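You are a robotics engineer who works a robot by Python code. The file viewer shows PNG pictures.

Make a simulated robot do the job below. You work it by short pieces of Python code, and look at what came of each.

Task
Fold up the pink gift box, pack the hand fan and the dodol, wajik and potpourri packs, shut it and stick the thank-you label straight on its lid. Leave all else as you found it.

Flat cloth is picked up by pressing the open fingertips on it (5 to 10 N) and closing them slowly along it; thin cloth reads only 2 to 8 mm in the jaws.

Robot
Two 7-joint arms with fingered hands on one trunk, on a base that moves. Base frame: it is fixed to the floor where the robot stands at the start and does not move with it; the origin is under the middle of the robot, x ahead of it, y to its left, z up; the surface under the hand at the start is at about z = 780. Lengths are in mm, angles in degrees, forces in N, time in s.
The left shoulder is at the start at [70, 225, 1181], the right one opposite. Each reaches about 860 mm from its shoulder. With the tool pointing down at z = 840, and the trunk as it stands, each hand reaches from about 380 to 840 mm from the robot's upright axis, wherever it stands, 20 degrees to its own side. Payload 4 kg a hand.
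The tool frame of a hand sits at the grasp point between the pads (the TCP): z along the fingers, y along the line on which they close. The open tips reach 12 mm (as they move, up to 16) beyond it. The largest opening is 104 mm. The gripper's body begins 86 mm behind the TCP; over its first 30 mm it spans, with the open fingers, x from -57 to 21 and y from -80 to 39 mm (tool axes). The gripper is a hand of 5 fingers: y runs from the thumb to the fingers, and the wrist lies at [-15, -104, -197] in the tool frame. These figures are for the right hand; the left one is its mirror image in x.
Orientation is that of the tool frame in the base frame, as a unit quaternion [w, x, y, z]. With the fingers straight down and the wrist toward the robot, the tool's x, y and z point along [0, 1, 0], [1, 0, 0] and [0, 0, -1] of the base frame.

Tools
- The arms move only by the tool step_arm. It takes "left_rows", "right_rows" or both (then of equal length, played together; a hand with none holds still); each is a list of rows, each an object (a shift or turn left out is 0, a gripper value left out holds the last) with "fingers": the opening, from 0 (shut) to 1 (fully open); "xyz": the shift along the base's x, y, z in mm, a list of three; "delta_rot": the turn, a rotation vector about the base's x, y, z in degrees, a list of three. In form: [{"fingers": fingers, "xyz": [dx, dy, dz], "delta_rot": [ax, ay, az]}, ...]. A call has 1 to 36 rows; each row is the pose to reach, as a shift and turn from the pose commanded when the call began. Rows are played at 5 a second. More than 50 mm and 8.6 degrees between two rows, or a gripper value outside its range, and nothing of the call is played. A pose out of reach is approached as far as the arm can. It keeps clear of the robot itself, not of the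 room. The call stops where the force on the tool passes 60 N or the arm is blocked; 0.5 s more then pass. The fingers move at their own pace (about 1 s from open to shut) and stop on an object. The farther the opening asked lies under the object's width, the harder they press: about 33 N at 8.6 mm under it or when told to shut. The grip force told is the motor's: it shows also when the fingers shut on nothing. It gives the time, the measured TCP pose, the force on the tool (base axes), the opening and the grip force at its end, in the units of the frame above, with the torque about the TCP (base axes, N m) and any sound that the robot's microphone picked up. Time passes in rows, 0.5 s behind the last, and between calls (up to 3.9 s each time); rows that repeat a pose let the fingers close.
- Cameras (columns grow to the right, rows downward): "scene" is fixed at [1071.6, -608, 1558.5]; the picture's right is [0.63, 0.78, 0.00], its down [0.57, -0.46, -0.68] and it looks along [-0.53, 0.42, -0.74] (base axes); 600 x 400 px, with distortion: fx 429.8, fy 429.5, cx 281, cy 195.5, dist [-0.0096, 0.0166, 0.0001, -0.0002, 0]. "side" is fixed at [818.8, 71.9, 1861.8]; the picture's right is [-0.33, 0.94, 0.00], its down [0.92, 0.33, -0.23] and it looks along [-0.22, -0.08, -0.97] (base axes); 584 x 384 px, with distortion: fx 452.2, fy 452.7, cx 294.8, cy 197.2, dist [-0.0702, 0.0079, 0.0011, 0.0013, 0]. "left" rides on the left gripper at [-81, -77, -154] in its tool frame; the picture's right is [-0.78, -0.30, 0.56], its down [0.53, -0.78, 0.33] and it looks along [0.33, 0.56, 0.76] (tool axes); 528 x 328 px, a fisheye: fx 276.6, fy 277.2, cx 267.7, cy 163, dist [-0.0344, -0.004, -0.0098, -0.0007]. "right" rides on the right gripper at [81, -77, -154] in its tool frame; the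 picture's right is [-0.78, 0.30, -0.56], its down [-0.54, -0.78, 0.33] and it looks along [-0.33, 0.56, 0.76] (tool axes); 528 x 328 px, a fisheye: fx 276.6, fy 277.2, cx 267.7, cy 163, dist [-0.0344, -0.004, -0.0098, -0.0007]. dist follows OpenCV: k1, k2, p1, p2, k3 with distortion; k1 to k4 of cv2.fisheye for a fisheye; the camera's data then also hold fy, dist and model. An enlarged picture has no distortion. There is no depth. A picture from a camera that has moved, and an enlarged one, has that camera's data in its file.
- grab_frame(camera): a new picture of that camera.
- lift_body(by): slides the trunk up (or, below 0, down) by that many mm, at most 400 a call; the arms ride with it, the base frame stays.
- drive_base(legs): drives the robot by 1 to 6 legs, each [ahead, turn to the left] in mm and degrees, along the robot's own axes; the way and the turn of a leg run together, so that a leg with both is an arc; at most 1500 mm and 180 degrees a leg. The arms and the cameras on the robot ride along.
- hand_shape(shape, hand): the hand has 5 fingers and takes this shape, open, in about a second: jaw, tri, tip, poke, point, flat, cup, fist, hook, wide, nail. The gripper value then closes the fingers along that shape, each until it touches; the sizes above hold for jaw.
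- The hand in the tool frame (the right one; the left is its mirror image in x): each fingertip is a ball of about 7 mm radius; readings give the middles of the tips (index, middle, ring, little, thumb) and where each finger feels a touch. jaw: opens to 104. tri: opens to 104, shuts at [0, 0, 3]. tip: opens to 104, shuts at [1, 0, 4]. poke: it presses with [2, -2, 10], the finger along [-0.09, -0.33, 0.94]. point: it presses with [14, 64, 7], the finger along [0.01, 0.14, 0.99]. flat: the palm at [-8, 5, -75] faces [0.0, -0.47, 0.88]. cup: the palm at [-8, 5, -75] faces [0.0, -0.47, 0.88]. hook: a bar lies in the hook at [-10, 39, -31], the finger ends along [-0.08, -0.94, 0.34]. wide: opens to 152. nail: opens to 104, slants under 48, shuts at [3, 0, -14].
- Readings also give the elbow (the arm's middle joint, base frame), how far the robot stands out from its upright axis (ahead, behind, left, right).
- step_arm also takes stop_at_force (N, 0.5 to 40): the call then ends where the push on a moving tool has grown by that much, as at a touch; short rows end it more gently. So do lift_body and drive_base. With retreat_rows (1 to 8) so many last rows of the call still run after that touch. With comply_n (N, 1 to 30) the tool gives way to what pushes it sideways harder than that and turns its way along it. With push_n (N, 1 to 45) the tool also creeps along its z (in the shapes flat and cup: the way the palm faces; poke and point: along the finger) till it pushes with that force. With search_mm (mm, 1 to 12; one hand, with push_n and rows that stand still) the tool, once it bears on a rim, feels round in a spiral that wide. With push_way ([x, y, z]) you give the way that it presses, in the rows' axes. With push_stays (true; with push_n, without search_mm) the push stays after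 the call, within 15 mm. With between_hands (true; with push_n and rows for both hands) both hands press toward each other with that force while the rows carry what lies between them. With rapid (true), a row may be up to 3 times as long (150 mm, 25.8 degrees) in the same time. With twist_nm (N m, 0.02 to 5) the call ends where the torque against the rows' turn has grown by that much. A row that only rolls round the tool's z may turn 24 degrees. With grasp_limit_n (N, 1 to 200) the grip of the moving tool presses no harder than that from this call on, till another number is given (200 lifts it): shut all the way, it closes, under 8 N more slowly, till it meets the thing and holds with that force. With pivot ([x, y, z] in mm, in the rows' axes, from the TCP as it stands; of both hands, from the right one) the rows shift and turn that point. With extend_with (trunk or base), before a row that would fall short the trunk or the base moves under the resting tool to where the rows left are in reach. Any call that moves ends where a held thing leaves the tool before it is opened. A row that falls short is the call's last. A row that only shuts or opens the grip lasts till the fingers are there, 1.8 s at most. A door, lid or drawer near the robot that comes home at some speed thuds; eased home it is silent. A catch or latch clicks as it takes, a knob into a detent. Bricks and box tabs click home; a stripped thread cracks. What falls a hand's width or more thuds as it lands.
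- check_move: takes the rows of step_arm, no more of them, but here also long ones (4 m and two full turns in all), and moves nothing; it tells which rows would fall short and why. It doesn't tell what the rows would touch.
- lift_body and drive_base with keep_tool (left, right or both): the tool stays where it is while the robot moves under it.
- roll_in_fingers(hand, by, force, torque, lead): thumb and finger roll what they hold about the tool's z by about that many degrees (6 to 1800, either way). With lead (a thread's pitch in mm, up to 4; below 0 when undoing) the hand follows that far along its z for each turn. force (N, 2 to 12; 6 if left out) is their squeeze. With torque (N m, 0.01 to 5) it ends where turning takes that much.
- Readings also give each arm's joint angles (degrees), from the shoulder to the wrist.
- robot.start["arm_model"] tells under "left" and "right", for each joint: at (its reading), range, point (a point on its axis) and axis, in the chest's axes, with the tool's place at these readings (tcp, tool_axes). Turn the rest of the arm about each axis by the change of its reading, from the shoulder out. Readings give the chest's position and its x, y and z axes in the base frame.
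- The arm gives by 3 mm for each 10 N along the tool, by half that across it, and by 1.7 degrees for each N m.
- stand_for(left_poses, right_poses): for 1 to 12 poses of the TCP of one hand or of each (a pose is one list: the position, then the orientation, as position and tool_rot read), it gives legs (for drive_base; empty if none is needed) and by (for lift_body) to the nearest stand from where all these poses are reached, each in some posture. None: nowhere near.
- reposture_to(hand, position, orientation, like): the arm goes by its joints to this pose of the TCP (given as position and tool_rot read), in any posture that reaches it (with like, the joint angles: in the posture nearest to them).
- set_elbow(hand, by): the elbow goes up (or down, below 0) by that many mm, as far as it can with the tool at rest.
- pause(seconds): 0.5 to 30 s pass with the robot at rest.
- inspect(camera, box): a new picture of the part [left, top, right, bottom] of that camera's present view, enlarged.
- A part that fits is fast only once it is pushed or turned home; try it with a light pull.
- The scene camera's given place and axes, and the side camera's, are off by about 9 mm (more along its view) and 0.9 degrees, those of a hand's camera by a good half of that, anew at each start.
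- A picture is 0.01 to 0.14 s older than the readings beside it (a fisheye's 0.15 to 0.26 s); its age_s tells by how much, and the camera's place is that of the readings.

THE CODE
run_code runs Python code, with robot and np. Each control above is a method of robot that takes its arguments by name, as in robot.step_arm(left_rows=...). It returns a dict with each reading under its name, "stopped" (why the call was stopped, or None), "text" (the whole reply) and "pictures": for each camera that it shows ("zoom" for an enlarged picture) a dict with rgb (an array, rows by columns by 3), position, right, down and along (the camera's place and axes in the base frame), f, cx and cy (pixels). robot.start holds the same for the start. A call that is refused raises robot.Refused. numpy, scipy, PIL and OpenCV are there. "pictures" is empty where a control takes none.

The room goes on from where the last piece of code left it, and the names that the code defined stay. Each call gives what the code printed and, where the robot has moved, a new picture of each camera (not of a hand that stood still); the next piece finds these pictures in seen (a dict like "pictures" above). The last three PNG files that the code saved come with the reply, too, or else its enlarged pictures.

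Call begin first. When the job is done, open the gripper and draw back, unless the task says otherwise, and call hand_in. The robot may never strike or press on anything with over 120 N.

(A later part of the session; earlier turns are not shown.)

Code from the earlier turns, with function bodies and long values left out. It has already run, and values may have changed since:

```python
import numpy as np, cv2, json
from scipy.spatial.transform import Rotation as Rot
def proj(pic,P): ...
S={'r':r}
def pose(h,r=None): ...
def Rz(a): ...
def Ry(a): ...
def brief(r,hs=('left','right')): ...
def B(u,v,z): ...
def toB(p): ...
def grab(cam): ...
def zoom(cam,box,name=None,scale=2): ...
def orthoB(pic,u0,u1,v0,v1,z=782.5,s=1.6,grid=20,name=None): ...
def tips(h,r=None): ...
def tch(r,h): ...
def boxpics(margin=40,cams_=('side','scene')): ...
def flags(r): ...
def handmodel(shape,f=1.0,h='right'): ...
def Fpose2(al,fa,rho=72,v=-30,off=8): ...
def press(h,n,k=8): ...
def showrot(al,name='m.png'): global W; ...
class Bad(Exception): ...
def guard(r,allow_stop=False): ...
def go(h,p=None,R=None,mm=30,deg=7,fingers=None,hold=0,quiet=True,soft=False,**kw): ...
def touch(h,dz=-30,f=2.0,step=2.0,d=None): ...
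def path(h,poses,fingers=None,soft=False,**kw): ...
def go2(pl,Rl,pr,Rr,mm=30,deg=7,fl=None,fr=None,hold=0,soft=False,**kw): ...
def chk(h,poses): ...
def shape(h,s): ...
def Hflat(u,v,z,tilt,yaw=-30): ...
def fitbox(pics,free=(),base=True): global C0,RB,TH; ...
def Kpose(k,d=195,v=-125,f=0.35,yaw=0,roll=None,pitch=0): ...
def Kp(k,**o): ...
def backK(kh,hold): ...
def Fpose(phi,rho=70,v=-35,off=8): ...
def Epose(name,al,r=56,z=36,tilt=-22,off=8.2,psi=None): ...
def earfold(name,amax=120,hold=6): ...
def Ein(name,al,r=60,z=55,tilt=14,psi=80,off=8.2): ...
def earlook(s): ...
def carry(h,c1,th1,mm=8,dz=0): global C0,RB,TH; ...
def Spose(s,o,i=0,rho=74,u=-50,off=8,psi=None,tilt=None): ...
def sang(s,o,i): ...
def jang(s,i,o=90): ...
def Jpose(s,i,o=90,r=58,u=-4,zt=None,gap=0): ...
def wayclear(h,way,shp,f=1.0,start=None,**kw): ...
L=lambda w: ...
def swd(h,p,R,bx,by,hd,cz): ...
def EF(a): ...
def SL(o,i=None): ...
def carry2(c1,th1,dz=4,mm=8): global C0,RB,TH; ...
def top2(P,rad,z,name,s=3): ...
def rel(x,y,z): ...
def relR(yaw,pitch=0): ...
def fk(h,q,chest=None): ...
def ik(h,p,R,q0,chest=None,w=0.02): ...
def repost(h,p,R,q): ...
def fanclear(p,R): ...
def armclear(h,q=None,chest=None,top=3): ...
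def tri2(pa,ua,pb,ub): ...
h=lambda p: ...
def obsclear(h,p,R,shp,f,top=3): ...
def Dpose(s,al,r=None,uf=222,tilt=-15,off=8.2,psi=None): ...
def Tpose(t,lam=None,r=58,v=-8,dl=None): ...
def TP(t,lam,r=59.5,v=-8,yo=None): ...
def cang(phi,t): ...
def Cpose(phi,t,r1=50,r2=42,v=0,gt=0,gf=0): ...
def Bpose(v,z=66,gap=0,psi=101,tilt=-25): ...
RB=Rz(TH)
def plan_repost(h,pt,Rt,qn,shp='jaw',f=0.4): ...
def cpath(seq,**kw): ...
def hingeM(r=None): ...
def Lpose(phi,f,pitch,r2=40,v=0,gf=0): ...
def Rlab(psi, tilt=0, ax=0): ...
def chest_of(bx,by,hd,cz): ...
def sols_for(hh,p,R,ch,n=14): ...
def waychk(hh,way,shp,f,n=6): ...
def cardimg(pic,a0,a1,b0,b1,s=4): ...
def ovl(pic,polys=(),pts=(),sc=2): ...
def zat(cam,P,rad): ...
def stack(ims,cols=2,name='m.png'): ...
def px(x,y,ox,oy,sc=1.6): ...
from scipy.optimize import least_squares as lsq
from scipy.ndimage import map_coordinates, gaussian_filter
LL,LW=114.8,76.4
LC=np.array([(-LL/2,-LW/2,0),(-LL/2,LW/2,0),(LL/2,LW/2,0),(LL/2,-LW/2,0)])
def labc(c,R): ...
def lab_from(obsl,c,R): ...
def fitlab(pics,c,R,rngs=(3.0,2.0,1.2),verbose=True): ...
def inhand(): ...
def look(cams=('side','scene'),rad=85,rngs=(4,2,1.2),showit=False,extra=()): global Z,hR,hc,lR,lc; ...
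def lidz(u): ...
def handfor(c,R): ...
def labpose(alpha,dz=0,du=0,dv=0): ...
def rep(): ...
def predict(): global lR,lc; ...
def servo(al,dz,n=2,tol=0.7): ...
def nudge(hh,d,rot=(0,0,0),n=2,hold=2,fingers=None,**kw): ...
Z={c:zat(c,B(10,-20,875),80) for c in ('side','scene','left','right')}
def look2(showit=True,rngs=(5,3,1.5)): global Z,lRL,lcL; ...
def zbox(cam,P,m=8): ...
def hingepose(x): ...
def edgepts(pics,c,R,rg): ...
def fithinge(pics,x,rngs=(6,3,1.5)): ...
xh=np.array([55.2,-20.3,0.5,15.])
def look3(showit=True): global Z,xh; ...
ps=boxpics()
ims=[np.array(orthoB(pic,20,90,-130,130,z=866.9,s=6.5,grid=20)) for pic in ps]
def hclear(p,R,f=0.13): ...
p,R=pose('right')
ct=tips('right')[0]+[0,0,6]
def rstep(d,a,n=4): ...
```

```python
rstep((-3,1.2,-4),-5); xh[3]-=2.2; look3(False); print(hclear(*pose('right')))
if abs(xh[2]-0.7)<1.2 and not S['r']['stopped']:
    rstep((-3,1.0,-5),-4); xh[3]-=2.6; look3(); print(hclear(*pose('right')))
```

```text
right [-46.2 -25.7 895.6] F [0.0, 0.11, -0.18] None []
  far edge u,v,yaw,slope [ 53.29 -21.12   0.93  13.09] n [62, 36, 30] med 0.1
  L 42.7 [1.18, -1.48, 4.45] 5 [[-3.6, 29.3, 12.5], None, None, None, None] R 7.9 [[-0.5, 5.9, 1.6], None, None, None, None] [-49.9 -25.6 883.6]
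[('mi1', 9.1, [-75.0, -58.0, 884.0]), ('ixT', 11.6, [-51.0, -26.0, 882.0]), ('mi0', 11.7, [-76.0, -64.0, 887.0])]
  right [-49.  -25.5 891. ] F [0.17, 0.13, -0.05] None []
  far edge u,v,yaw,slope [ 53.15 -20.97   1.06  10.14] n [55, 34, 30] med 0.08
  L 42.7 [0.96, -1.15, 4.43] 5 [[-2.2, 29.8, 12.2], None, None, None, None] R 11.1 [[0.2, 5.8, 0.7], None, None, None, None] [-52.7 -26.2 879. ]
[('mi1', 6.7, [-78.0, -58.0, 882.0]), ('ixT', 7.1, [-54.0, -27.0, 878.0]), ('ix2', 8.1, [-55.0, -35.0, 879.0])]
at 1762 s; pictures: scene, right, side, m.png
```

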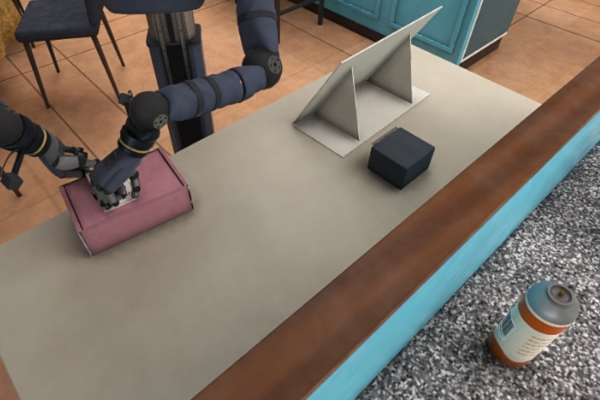

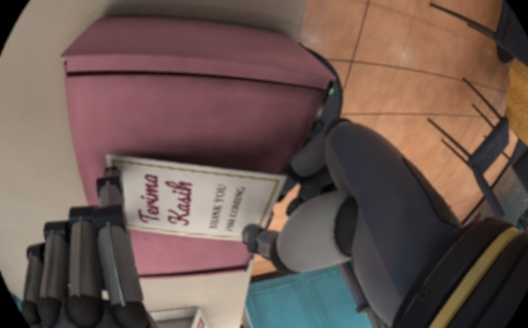

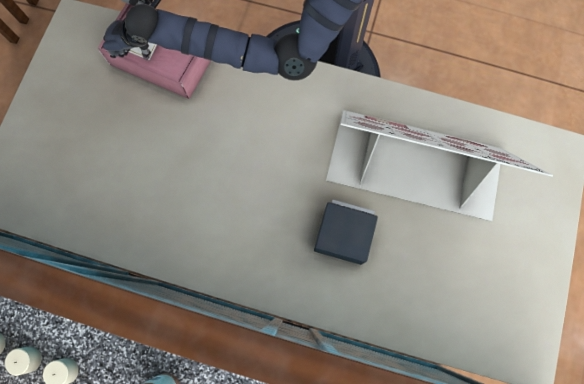

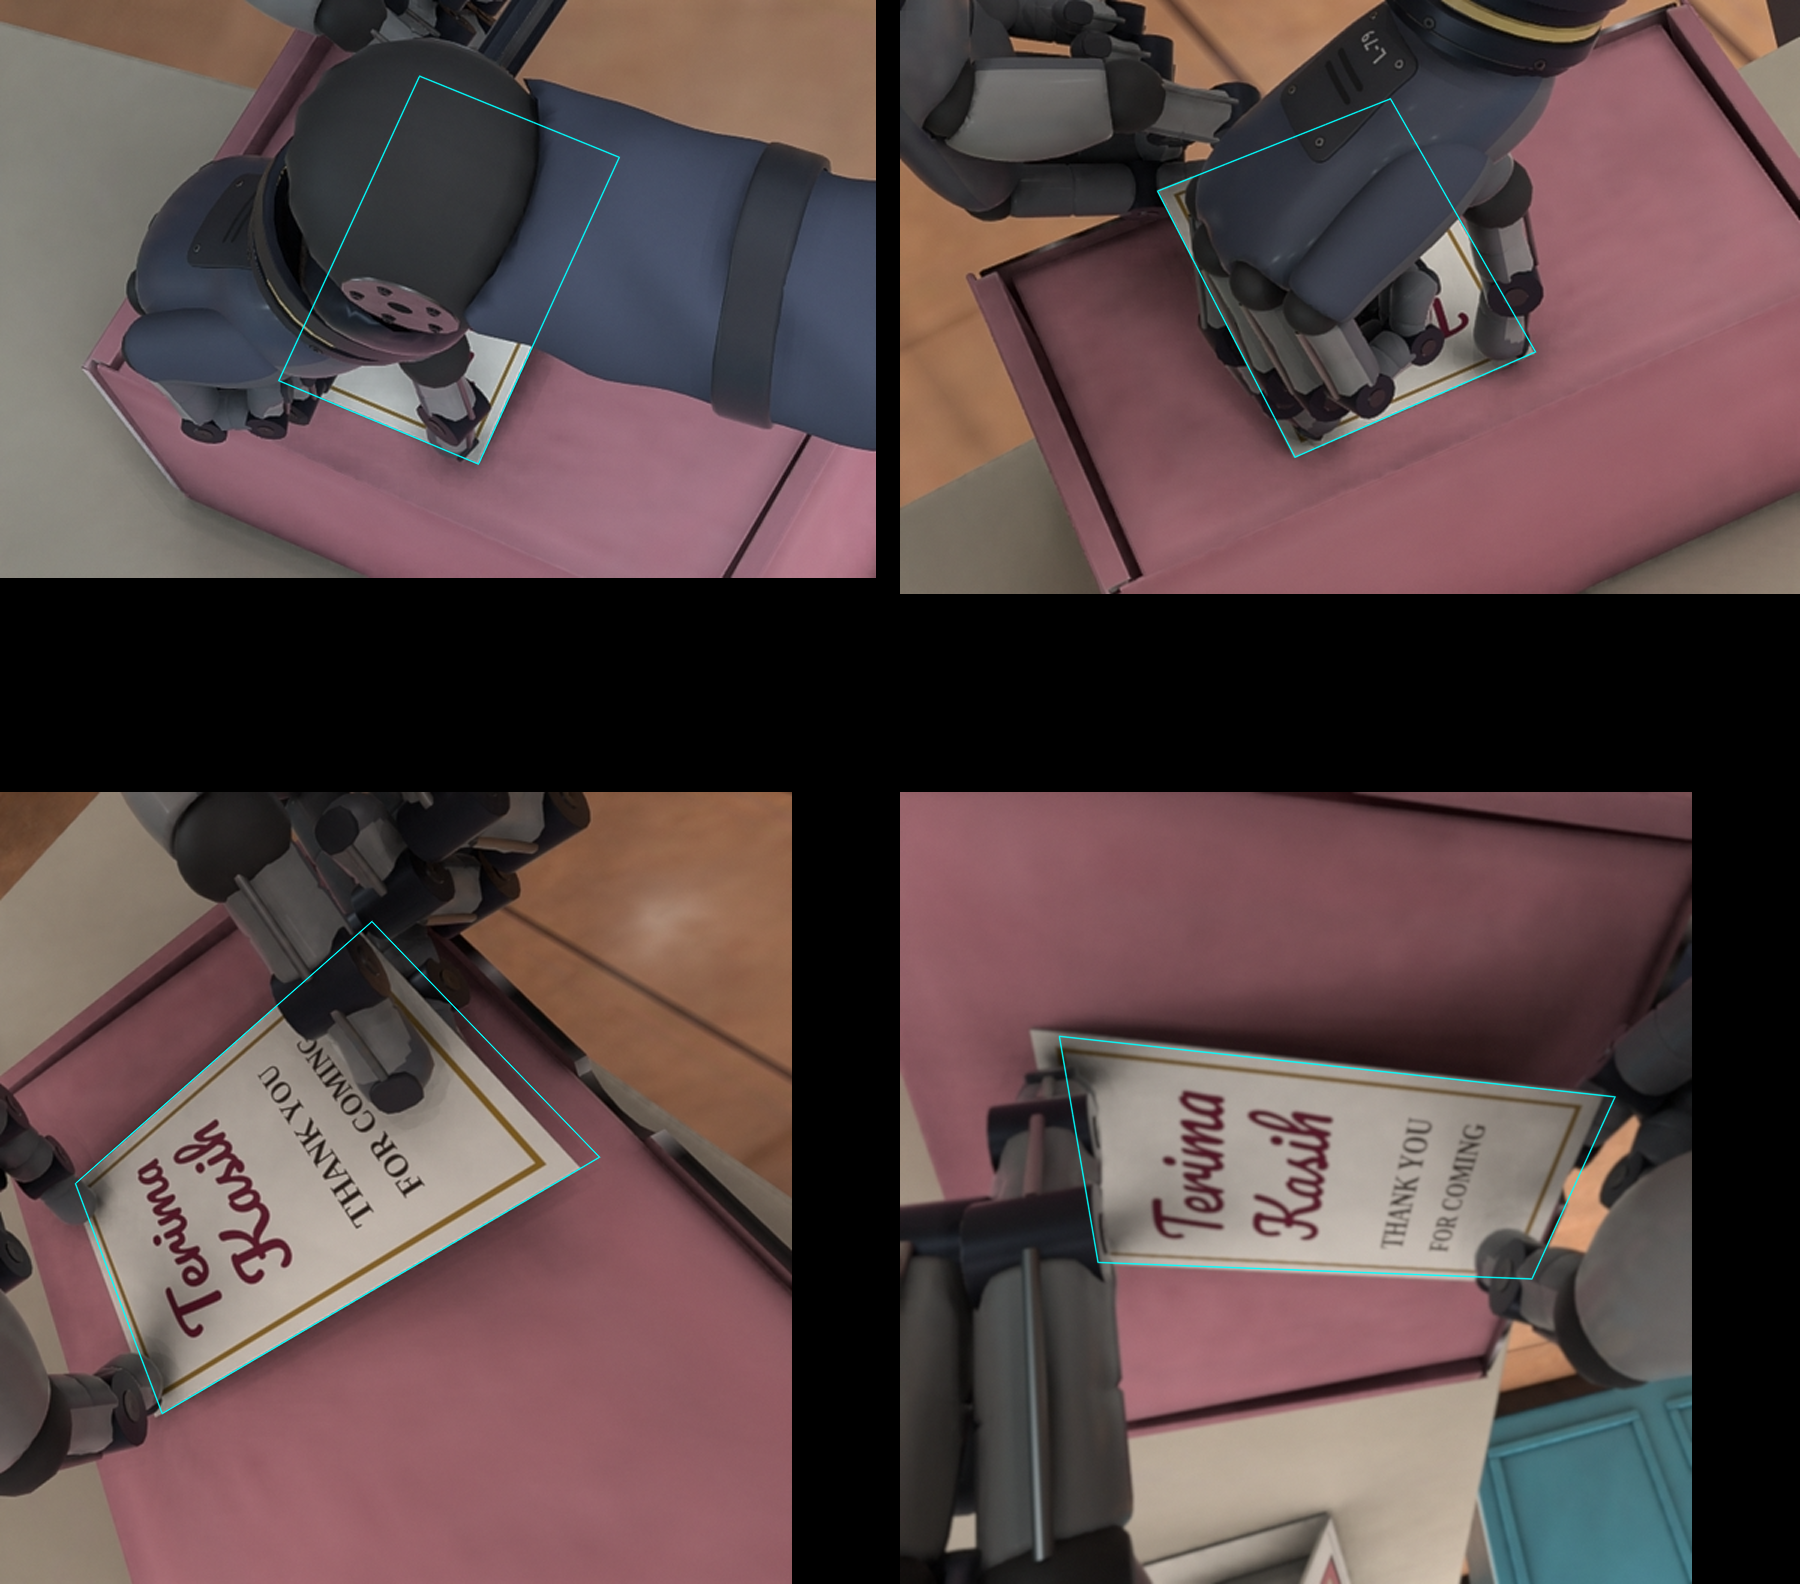

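```python
rstep((-5,0.6,-2),0); xh[3]-=1; look3(False); print(hclear(*pose('right')))
rstep((-10,0.5,-0.5),0,n=10); print(S['r']['text'][-400:])
xh[3]=0 if not tch(S['r'],'right') else 6
look3(); print(hclear(*pose('right')))
```

```text
right [-54.6 -22.8 888.8] F [0.24, -0.02, -0.43] None []
  far edge u,v,yaw,slope [ 53.   -20.79   1.15   8.29] n [72, 35, 30] med 0.2
  L 41.4 [1.27, 0.33, 5.62] 5 [[-3.5, 29.2, 11.8], None, None, None, None] R 10.3 [[-1.7, 6.4, 0.3], None, None, None, None] [-58.3 -23.5 876.8]
[('ixT', 5.1, [-60.0, -24.0, 876.0]), ('mi1', 5.2, [-84.0, -56.0, 880.0]), ('ix2', 6.1, [-61.0, -32.0, 877.0])]
  right [-63.6 -23.5 888.8] F [-0.25, 0.06, 0.06] None []
47.3, -69.0, 94.0, -85.2, 82.2, -48.7]
right_elbow: [-50.1, -651.2, 1118.7]
right joints allow a turn about the tool's z of: [290.0, -90.0]
trunk travel left (down, up): [-764.0, 176.0]
robot x, y, heading: [-29.5, -133.8, -32.4]
stands out: [598.0, 270.0, 315.0, 532.0]
chest position: [-26.8, -134.2, 1268.9]
chest axes: [[0.8463, -0.5326, 0.0005], [0.5326, 0.8463, 0.0001], [-0.0005, 0.0002, 1.0]]
  far edge u,v,yaw,slope [ 52.82 -21.21   1.18  -5.78] n [81, 31, 30] med 0.49
  L 41.1 [-0.37, -0.41, 4.65] 5 [[-2.1, 30.9, 11.9], None, None, None, None] R 9.2 None [-67.7 -24.3 877.8]
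[('ix2', 3.2, [-71.0, -40.0, 878.0]), ('ix1', 4.4, [-73.0, -49.0, 879.0]), ('ixT', 5.3, [-69.0, -25.0, 876.0])]
at 1767 s; pictures: scene, right, side, m.png
```

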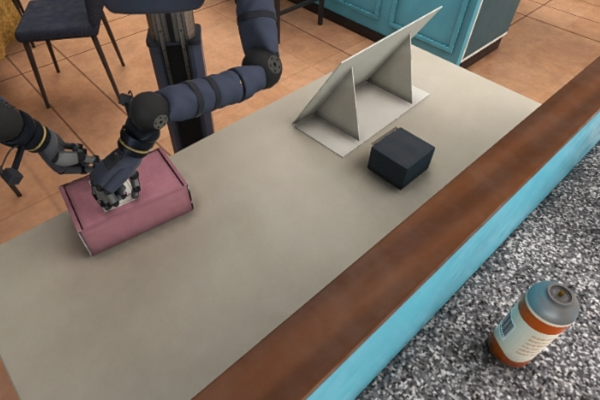

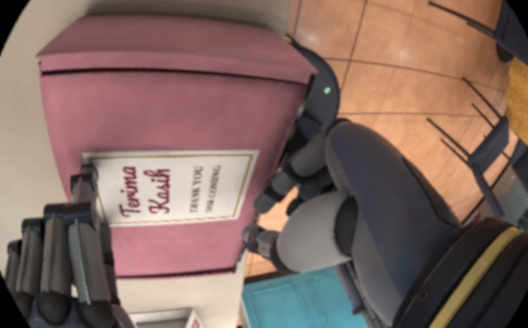

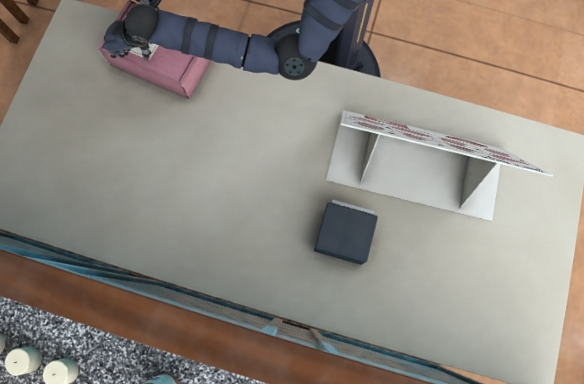

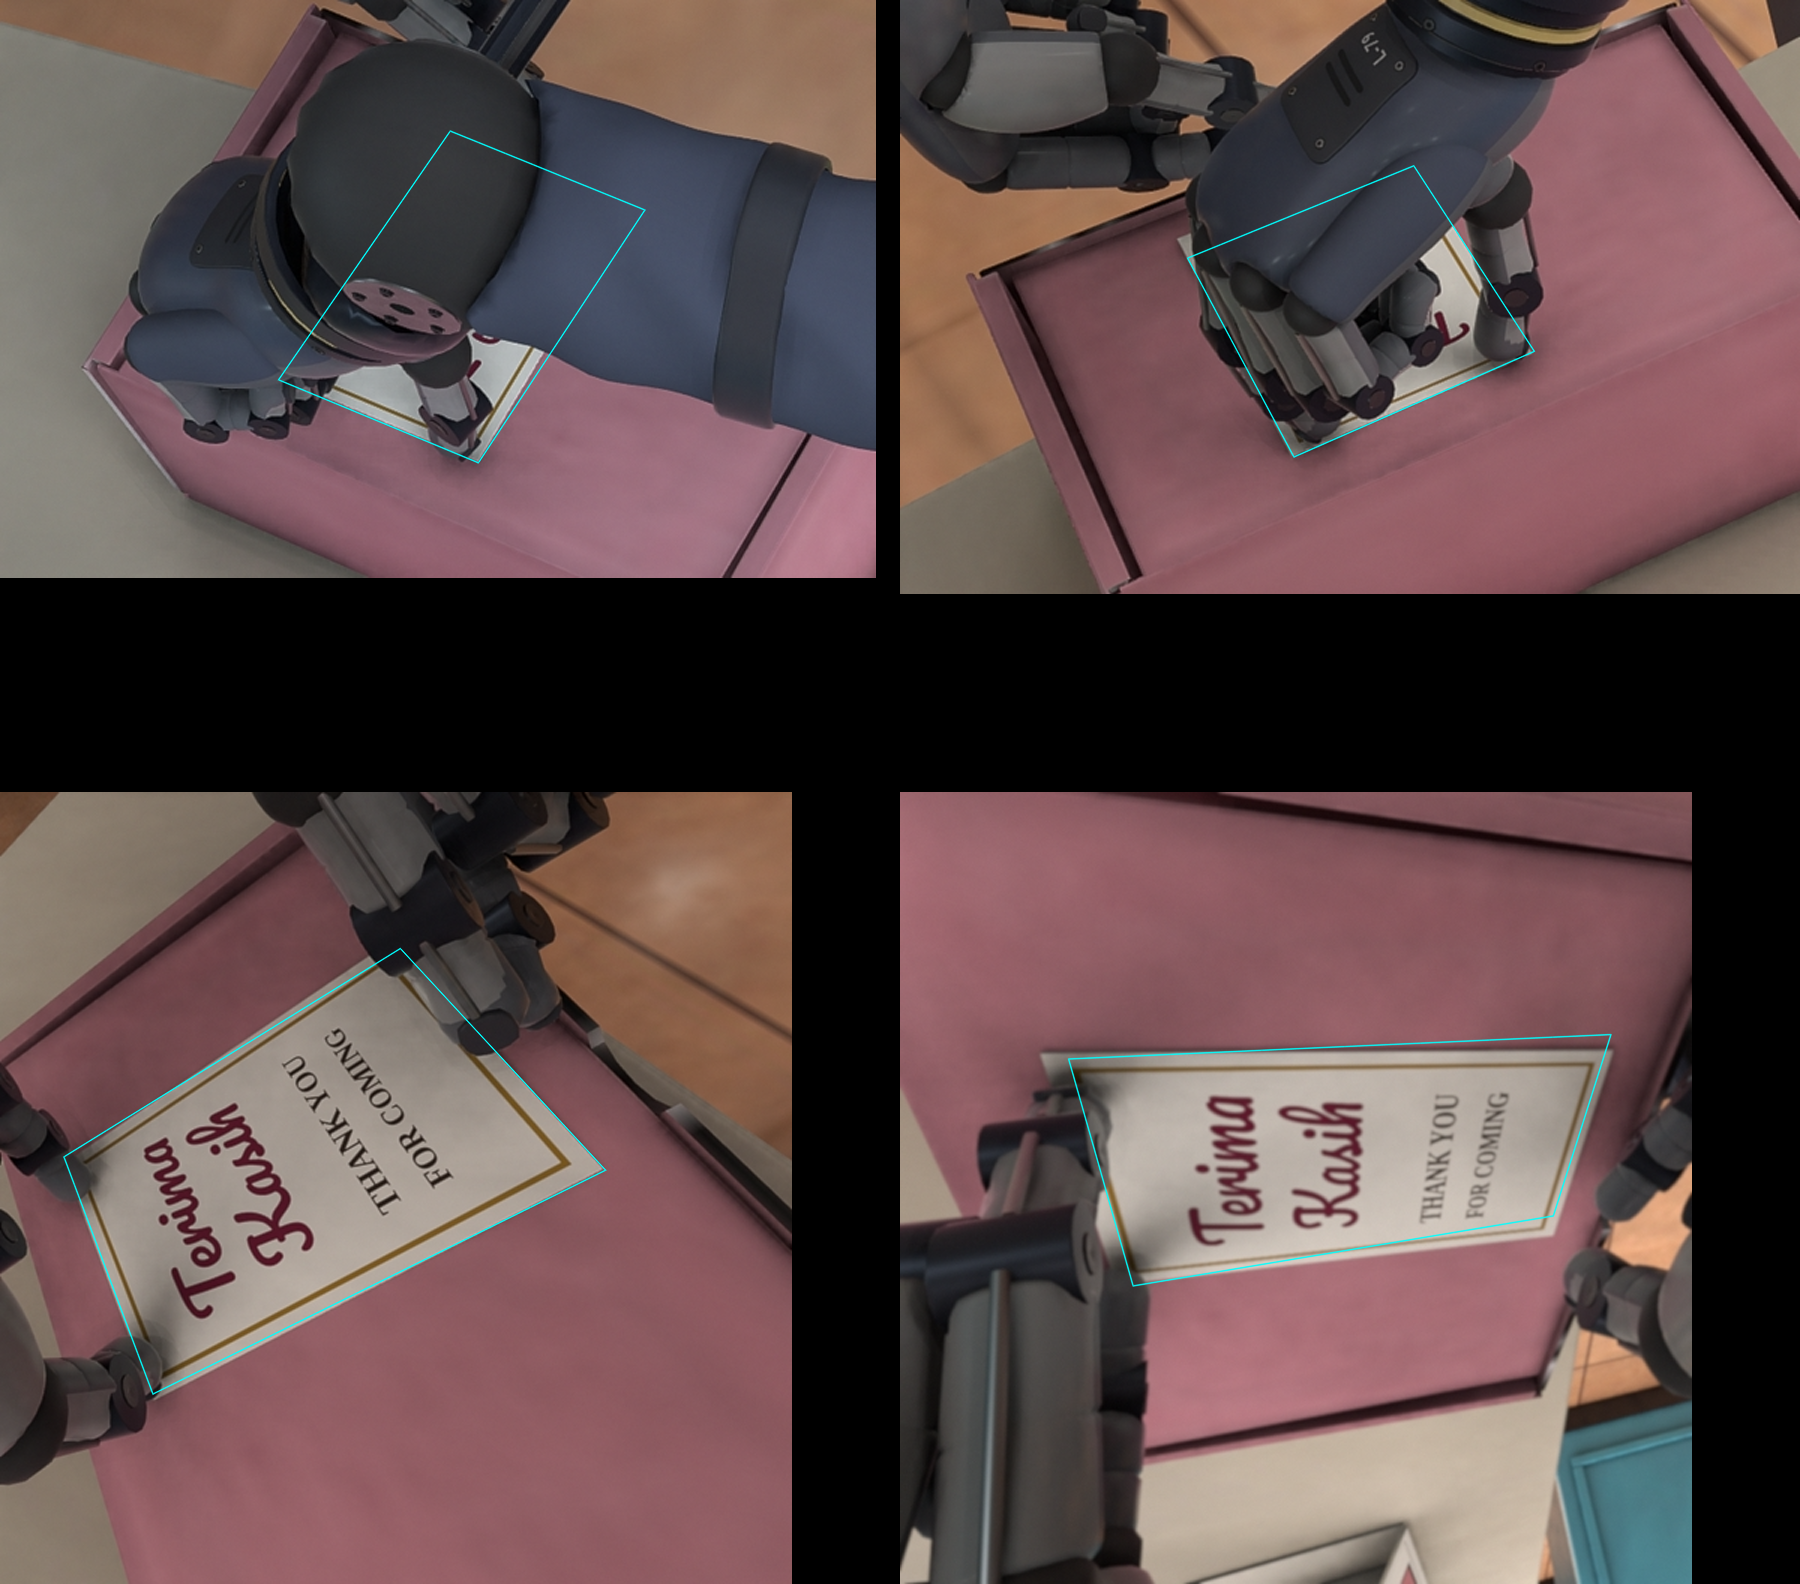

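```python
nudge('right',(-6,0,10),n=3,hold=0)
nudge('right',(-10,-50,45),n=5,hold=0)
nudge('left',(0,0,4),n=3,hold=1)
nudge('left',(0,0,36),n=4,hold=0)
nudge('left',(40,220,0),n=12,hold=2)
brief(S['r']); print(armclear('left'))
lc=B(-4,-22,865); lR=RB*Rz(1)*Ry(-1.5)
Z={c:zat(c,B(0,-20,866),100) for c in ('side','scene')}
lc,lR=fitlab([Z['side'],Z['scene']],lc,lR,(4,2,1.2)); rep()
ps=boxpics()
ims=[np.array(orthoB(pic,-100,100,-140,140,z=865.5,s=3.2,grid=20)) for pic in ps]
stack(ims)
```

```text
right [-70.2 -22.8 896. ] F [-0.6, -0.4, -0.1] None []
  right [-78.9 -75.8 943.1] F [0.2, 0.7, -0.7] None []
  left [ 50.7 -19.9 878.8] F [0.5, 0.5, 1.1] None []
  left [ 51.1 -19.7 914.5] F [0.0, 1.0, 1.1] None []
  left [ 89.6 199.3 914.4] F [-0.22, 0.39, -0.15] None []
t 1774.5 stopped=None
 left p=[439.5, -273.4, 914.4] q=[-0.003, 0.998, -0.055, -0.001] F=[-0.1, 0.3, 0.5] M=[0.0, -0.03, 0.0] w=41.0 gf=0.0
   j=[26.6, 38.3, -35.5, 110.1, 61.6, -72.3, -22.4] el=[369.8, 114.2, 1037.3]
 right p=[244.2, -529.9, 942.7] q=[-0.523, 0.794, -0.308, -0.027] F=[0.4, -0.5, 0.0] M=[-0.01, 0.0, 0.02] w=9.2 gf=0.0
   j=[53.3, 54.3, -65.2, 95.7, -79.4, 88.9, -51.8] el=[-79.1, -669.9, 1151.3]
  * left_mean force: [-0.22, 0.39, -0.15]
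  * right_mean force: [-0.04, -0.06, 0.04]
  * left joints allow a turn about the tool's z of: [170.0, -120.0]
[(20, 'card', 'upper'), (23, 'card', 'fore'), (27, 'sup0', 'upper')]
label c [ 322.8 -484.9  865. ] yaw,pitch(far down),roll [-4.73 -1.91 -0.7 ] n [88, 88] med 0.08
  corners B [[-61.7, -62.3, 863.6], [-63.1, 14.1, 862.6], [51.6, 16.3, 866.5], [53.0, -60.0, 867.4]] rel [ 1.11 -1.91 -0.7 ] inhand [ 96.6 -20.5   4.8] [39.2 -9.2 20.1]
at 1774 s; pictures: scene, right, left, side, m.png
```

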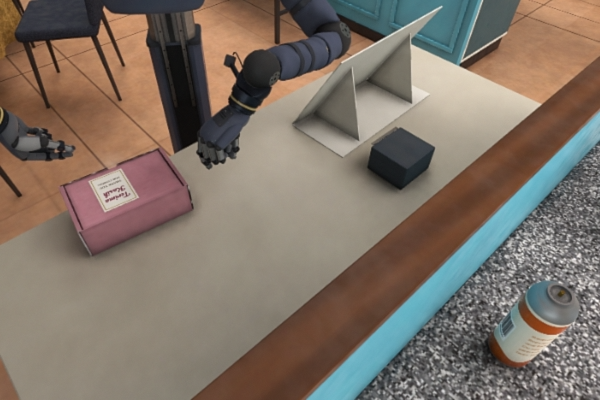

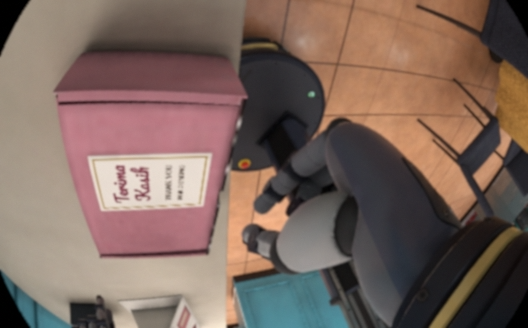

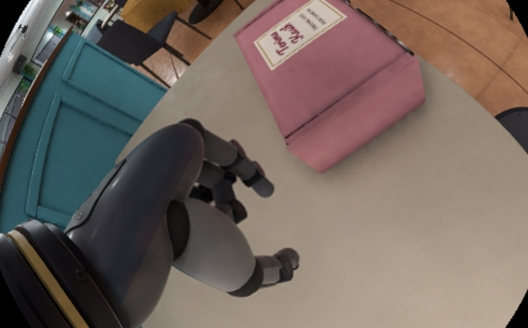

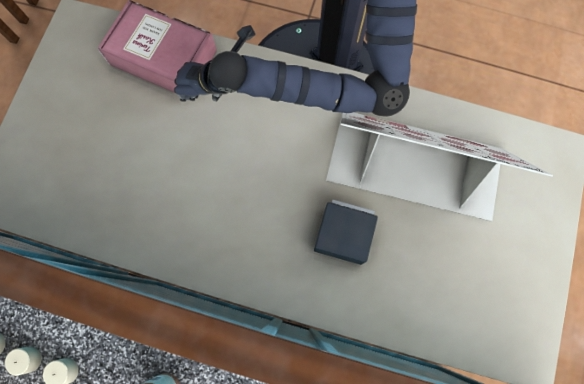

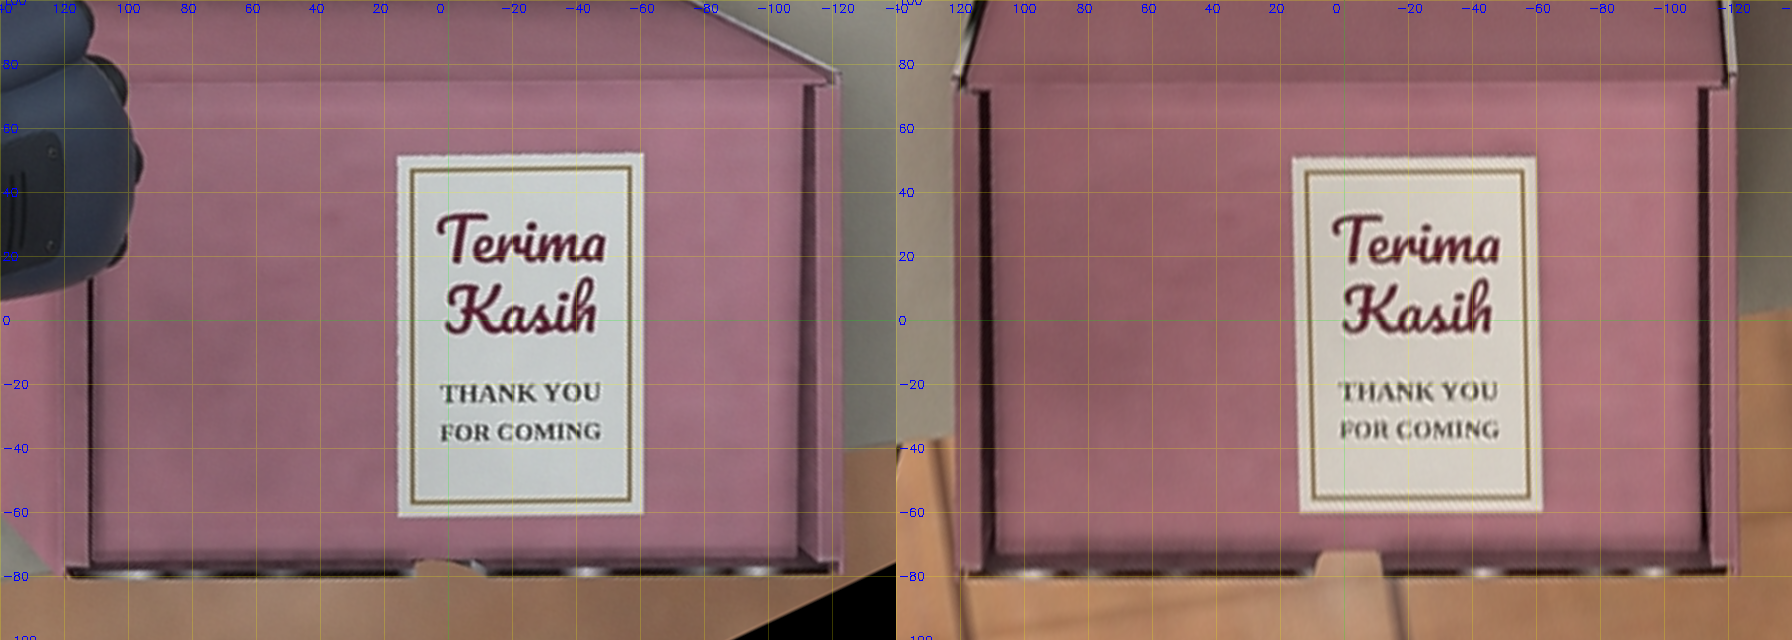

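```python
nudge('left',(-60,-120,0),n=8,hold=0); print(armclear('left'))
p,R=pose('left'); b=toB(p)
nudge('left',(-5-b[0],-23-b[1],890-b[2]),n=8,hold=2); print(armclear('left'))
b=toB(pose('left')[0])
r=nudge('left',(0,0,-16),n=10,hold=0,stop_at_force=2)
S['r']=r=robot.step_arm(left_rows=[{'xyz':[0,0,0]}]*5,push_n=3,push_way=[0,0,-1])
print(toB(pose('left')[0]).round(1),r['left_mean force'],tch(r,'left'),r['left_grip_width'])
def meas(tag=''):
    global Z
    Z={'scene':zat('scene',B(0,-20,866),100),'side':zat('side',B(0,-20,866),100)}
    xx=fithinge([Z['scene'],Z['side']],np.array([52.3,-21.9,1.1,-1.9]),(3,1.5)); return xx
meas()
d=RB.apply([4.5,3.5,0])
S['r']=r=robot.step_arm(left_rows=[{'xyz':(d*min(1,(i+1)/5)).tolist()} for i in range(8)],push_n=3,push_way=[0,0,-1])
print(toB(pose('left')[0]).round(1),r['left_mean force'],tch(r,'left'),r['left_grip_width'],r['stopped'])
meas()
stack([ovl(Z[c],[labc(lc,lR)],[],1.5) for c in Z])
```

```text
left [ 27.9  79.3 914.3] F [0.2, 0.0, 0.2] None []
[(30, 'card', 'upper'), (38, 'card', 'fore'), (92, 'sup0', 'upper')]
  left [ -0.3 -21.4 891. ] F [-0.46, -0.18, -0.27] None []
[(105, 'card', 'upper'), (113, 'card', 'fore'), (158, 'dL', 'fore')]
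  left [ -1.8 -23.2 876.7] F [0.6, 0.3, 0.8] stopped in row 10 (left hand): the force on the tool changed by as much as was asked; the commanded pose now lies on the row's line, as far along as the tool got []
[ -1.3 -23.7 876.7] [0.53, -0.23, 2.87] [[-3.0, 29.4, 13.1], None, None, None, None] 40.7
  far edge u,v,yaw,slope [ 52.26 -22.01   0.84  -1.99] n [71, 67] med 0.16
[  0.2 -19.5 877.4] [-1.12, -0.71, 3.29] [[-3.2, 30.7, 13.2], None, None, None, None] 39.1 None
  far edge u,v,yaw,slope [ 52.29 -21.94   0.99  -2.15] n [77, 63] med 0.17
at 1785 s; pictures: scene, left, side, m.png
```

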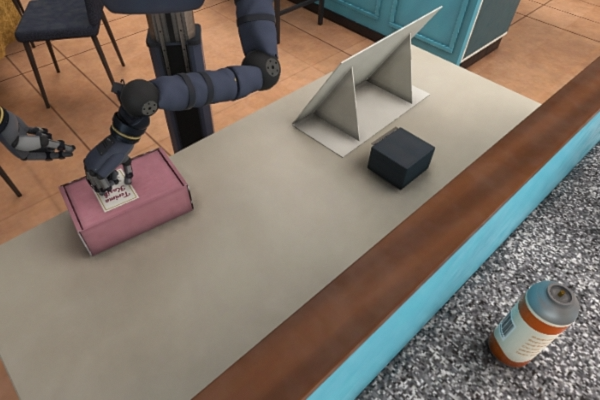

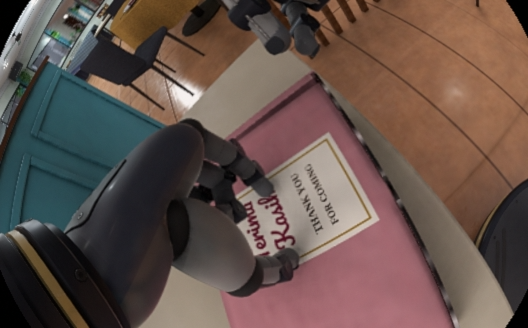

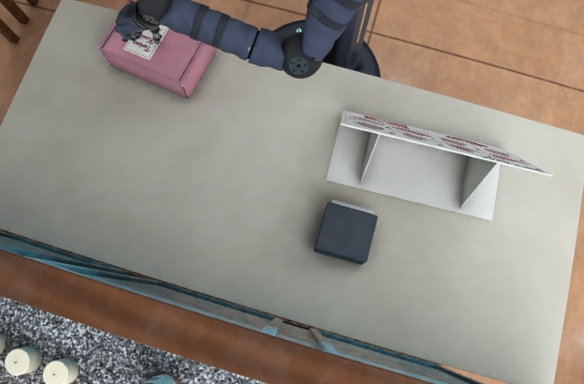

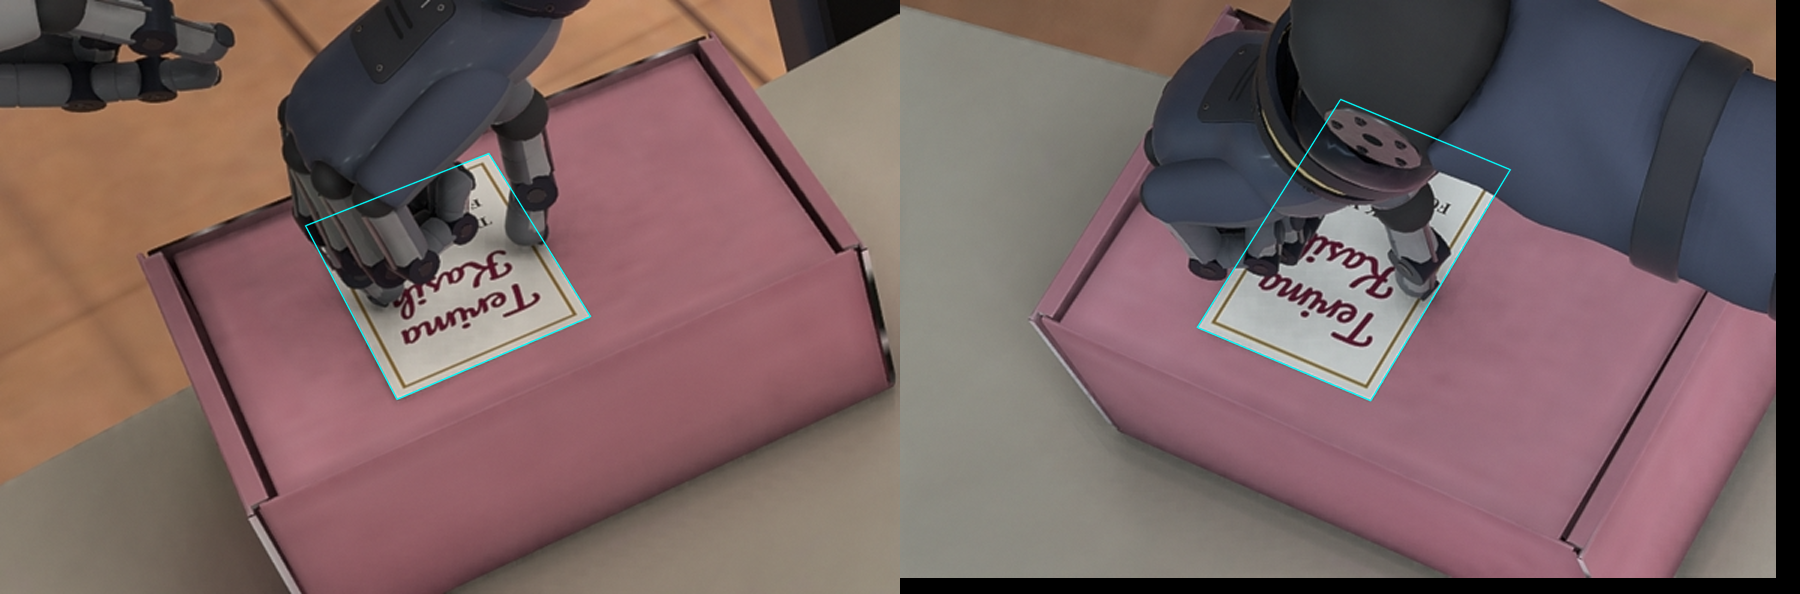

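```python
nudge('left',(0,0,5),n=3,hold=0); nudge('left',(0,0,25),n=2,hold=0)
shape('left','poke'); print(S['r']['left_fingertips'])
def ltip(): return toB(tips('left')[0])
def over(u,v,h=14):
    b=ltip(); n=max(2,int(np.hypot(u-b[0],v-b[1])/12)+1)
    return nudge('left',(u-b[0],v-b[1],lidz(u)+7+h-b[2]),n=n,hold=1)
def pressat(u,v,forces=(3,8)):
    over(u,v,7)
    r=nudge('left',(0,0,-14),n=9,hold=0,stop_at_force=2)
    for f in forces:
        S['r']=r=robot.step_arm(left_rows=[{'xyz':[0,0,0]}]*7,push_n=f,push_way=[0,0,-1])
        print('    press',f,'tip',ltip().round(1),r['left_mean force'],r['stopped'],flags(r) if False else [l for l in r['text'].split('\n') if 'ound' in l or 'lick' in l])
    nudge('left',(0,0,12),n=3,hold=0)
over(-5,-23,14)
pressat(-5,-23); pressat(42,-23); pressat(-52,-23,(3,6))
meas(); print(armclear('left'))
stack([ovl(Z[c],[labc(lc,lR)],[],1.5) for c in Z])
```

```text
left [  0.4 -18.3 880.8] F [0.5, 0.0, -0.2] None []
  left [  3.2 -20.2 907.2] F [-0.3, 0.3, -0.4] None []
[[-1.6, 2.2, 3.7], [8.7, -2.9, -41.6], [25.0, -6.6, -52.1], [38.0, -8.6, -54.3], [-10.4, 1.6, -38.7]]
  left [ -2.9 -22.1 888.4] F [-0.3, -0.7, 0.2] None []
  left [ -4.4 -20.  881.1] F [0.1, -0.1, -0.3] None []
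  left [ -4.1 -22.3 874.8] F [-1.4, 0.1, 2.0] stopped in row 6 (left hand): the force on the tool changed by as much as was asked; the commanded pose now lies on the row's line, as far along as the tool got []
    press 3 tip [ -5.1 -20.5 871.6] [-0.57, -0.01, 2.56] None []
    press 8 tip [ -4.7 -21.9 871.5] [1.13, -0.41, 6.82] None []
  left [ -4.4 -21.9 881.8] F [0.9, 0.1, 0.8] None []
  left [ 45.7 -20.3 885.9] F [-0.1, -0.1, 0.5] None []
  left [ 45.5 -22.2 875.1] F [0.2, 0.2, 2.3] stopped in row 8 (left hand): the force on the tool changed by as much as was asked; the commanded pose now lies on the row's line, as far along as the tool got []
    press 3 tip [ 43.2 -22.6 872.4] [-0.1, 0.79, 2.93] None []
    press 8 tip [ 43.3 -23.2 872.1] [-0.13, 0.76, 7.19] None []
  left [ 46.4 -21.7 883.5] F [0.4, 0.1, -0.2] None []
  left [-50.6 -21.  883.3] F [-0.4, 0.0, -0.3] None []
  left [-50.6 -22.2 873.1] F [-0.1, 0.7, 0.7] stopped in row 7 (left hand): the force on the tool changed by as much as was asked; the commanded pose now lies on the row's line, as far along as the tool got []
    press 3 tip [-54.  -20.8 871.4] [0.57, 0.06, 2.79] None []
    press 6 tip [-54.1 -20.5 871.1] [-0.02, 0.26, 5.77] None []
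  left [-51.7 -21.4 882.4] F [-0.1, -0.4, 0.4] None []
  far edge u,v,yaw,slope [ 52.25 -22.04   0.91  -1.92] n [119, 98] med 0.17
[(108, 'card', 'upper'), (116, 'card', 'fore'), (151, 'dL', 'fore')]
at 1813 s; pictures: scene, left, side, m.png
```

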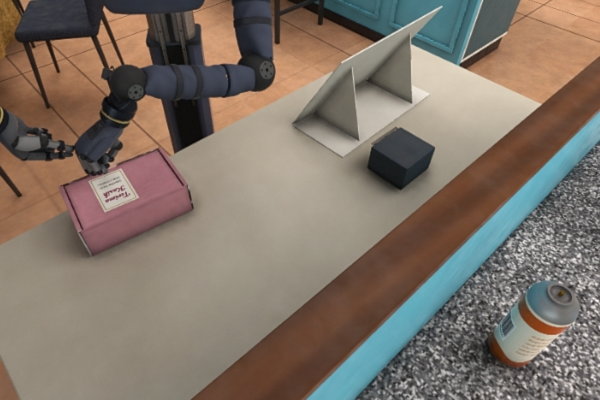

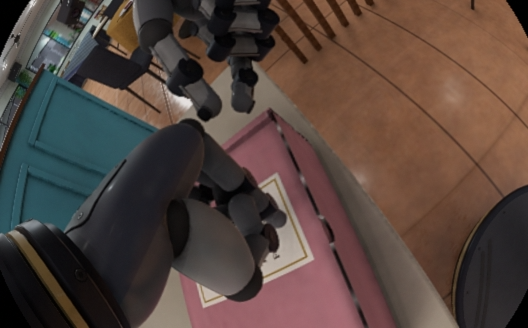

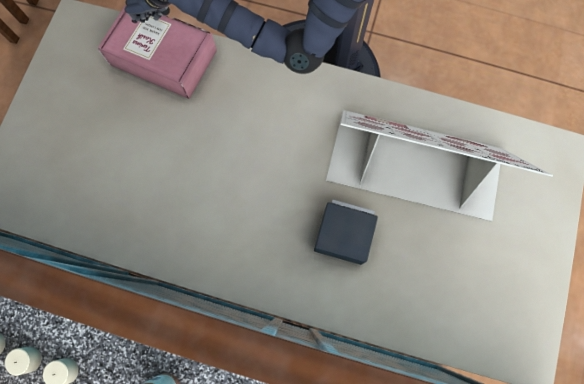

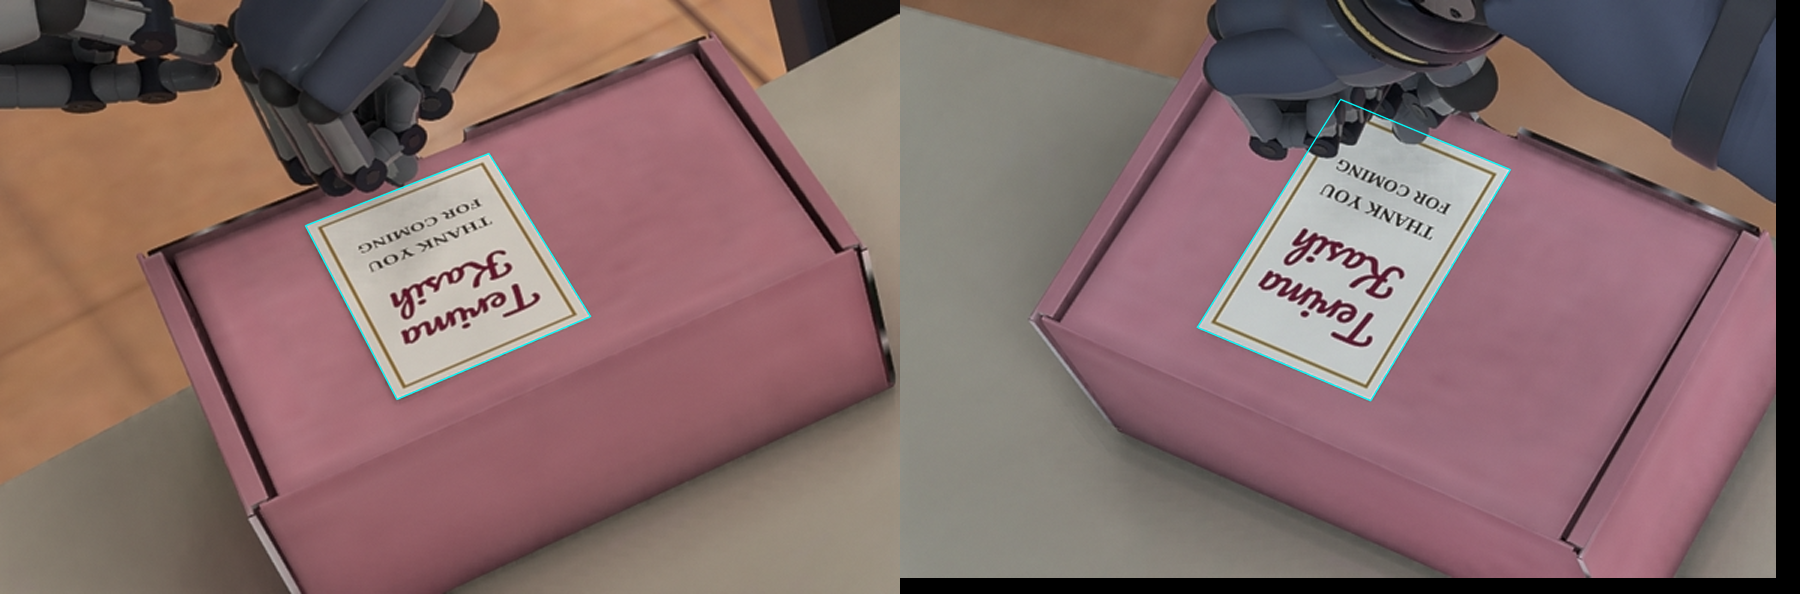

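```python
nudge('right',(-10,-110,40),n=8,hold=0)
def wipe(v,f=8):
    over(-55,v,7)
    nudge('left',(0,0,-14),n=9,hold=0,stop_at_force=2)
    S['r']=robot.step_arm(left_rows=[{'xyz':[0,0,0]}]*6,push_n=f,push_way=[0,0,-1]); a=ltip()
    d=RB.apply([45-a[0],(v+1.5)-a[1],2.5])
    S['r']=r=robot.step_arm(left_rows=[{'xyz':(d*min(1,(i+1)/22)).tolist()} for i in range(26)],push_n=f,push_way=[0,0,-1])
    print('    wipe',a.round(1),'->',ltip().round(1),r.get('left_mean force'),r['stopped'])
    nudge('left',(0,0,13),n=3,hold=0)
wipe(-23); xx=meas()
if abs(xx[0]-52.3)<2:
    wipe(-39); wipe(-8); xx=meas()
stack([ovl(Z[c],[labc(lc,lR)],[],1.5) for c in Z]); print(armclear('left'))
```

```text
right [ -90.3 -185.7  983.7] F [1.2, 0.6, 0.4] None []
  left [-50.5 -22.5 879.5] F [0.8, -0.2, 0.2] None []
  left [-51.7 -23.  874. ] F [0.2, -1.4, 0.4] stopped in row 7 (left hand): the force on the tool changed by as much as was asked; the commanded pose now lies on the row's line, as far along as the tool got []
    wipe [-53.4 -21.3 870.6] -> [ 43.  -26.1 872.1] [-3.16, 0.19, 7.92] None
  left [ 46.8 -22.4 885. ] F [-0.1, -0.7, 0.6] None []
  far edge u,v,yaw,slope [ 62.7  -21.29   1.12  -1.97] n [31, 17] med 0.08
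[(107, 'card', 'upper'), (115, 'card', 'fore'), (159, 'dL', 'fore')]
at 1826 s; pictures: scene, right, left, side, m.png
```

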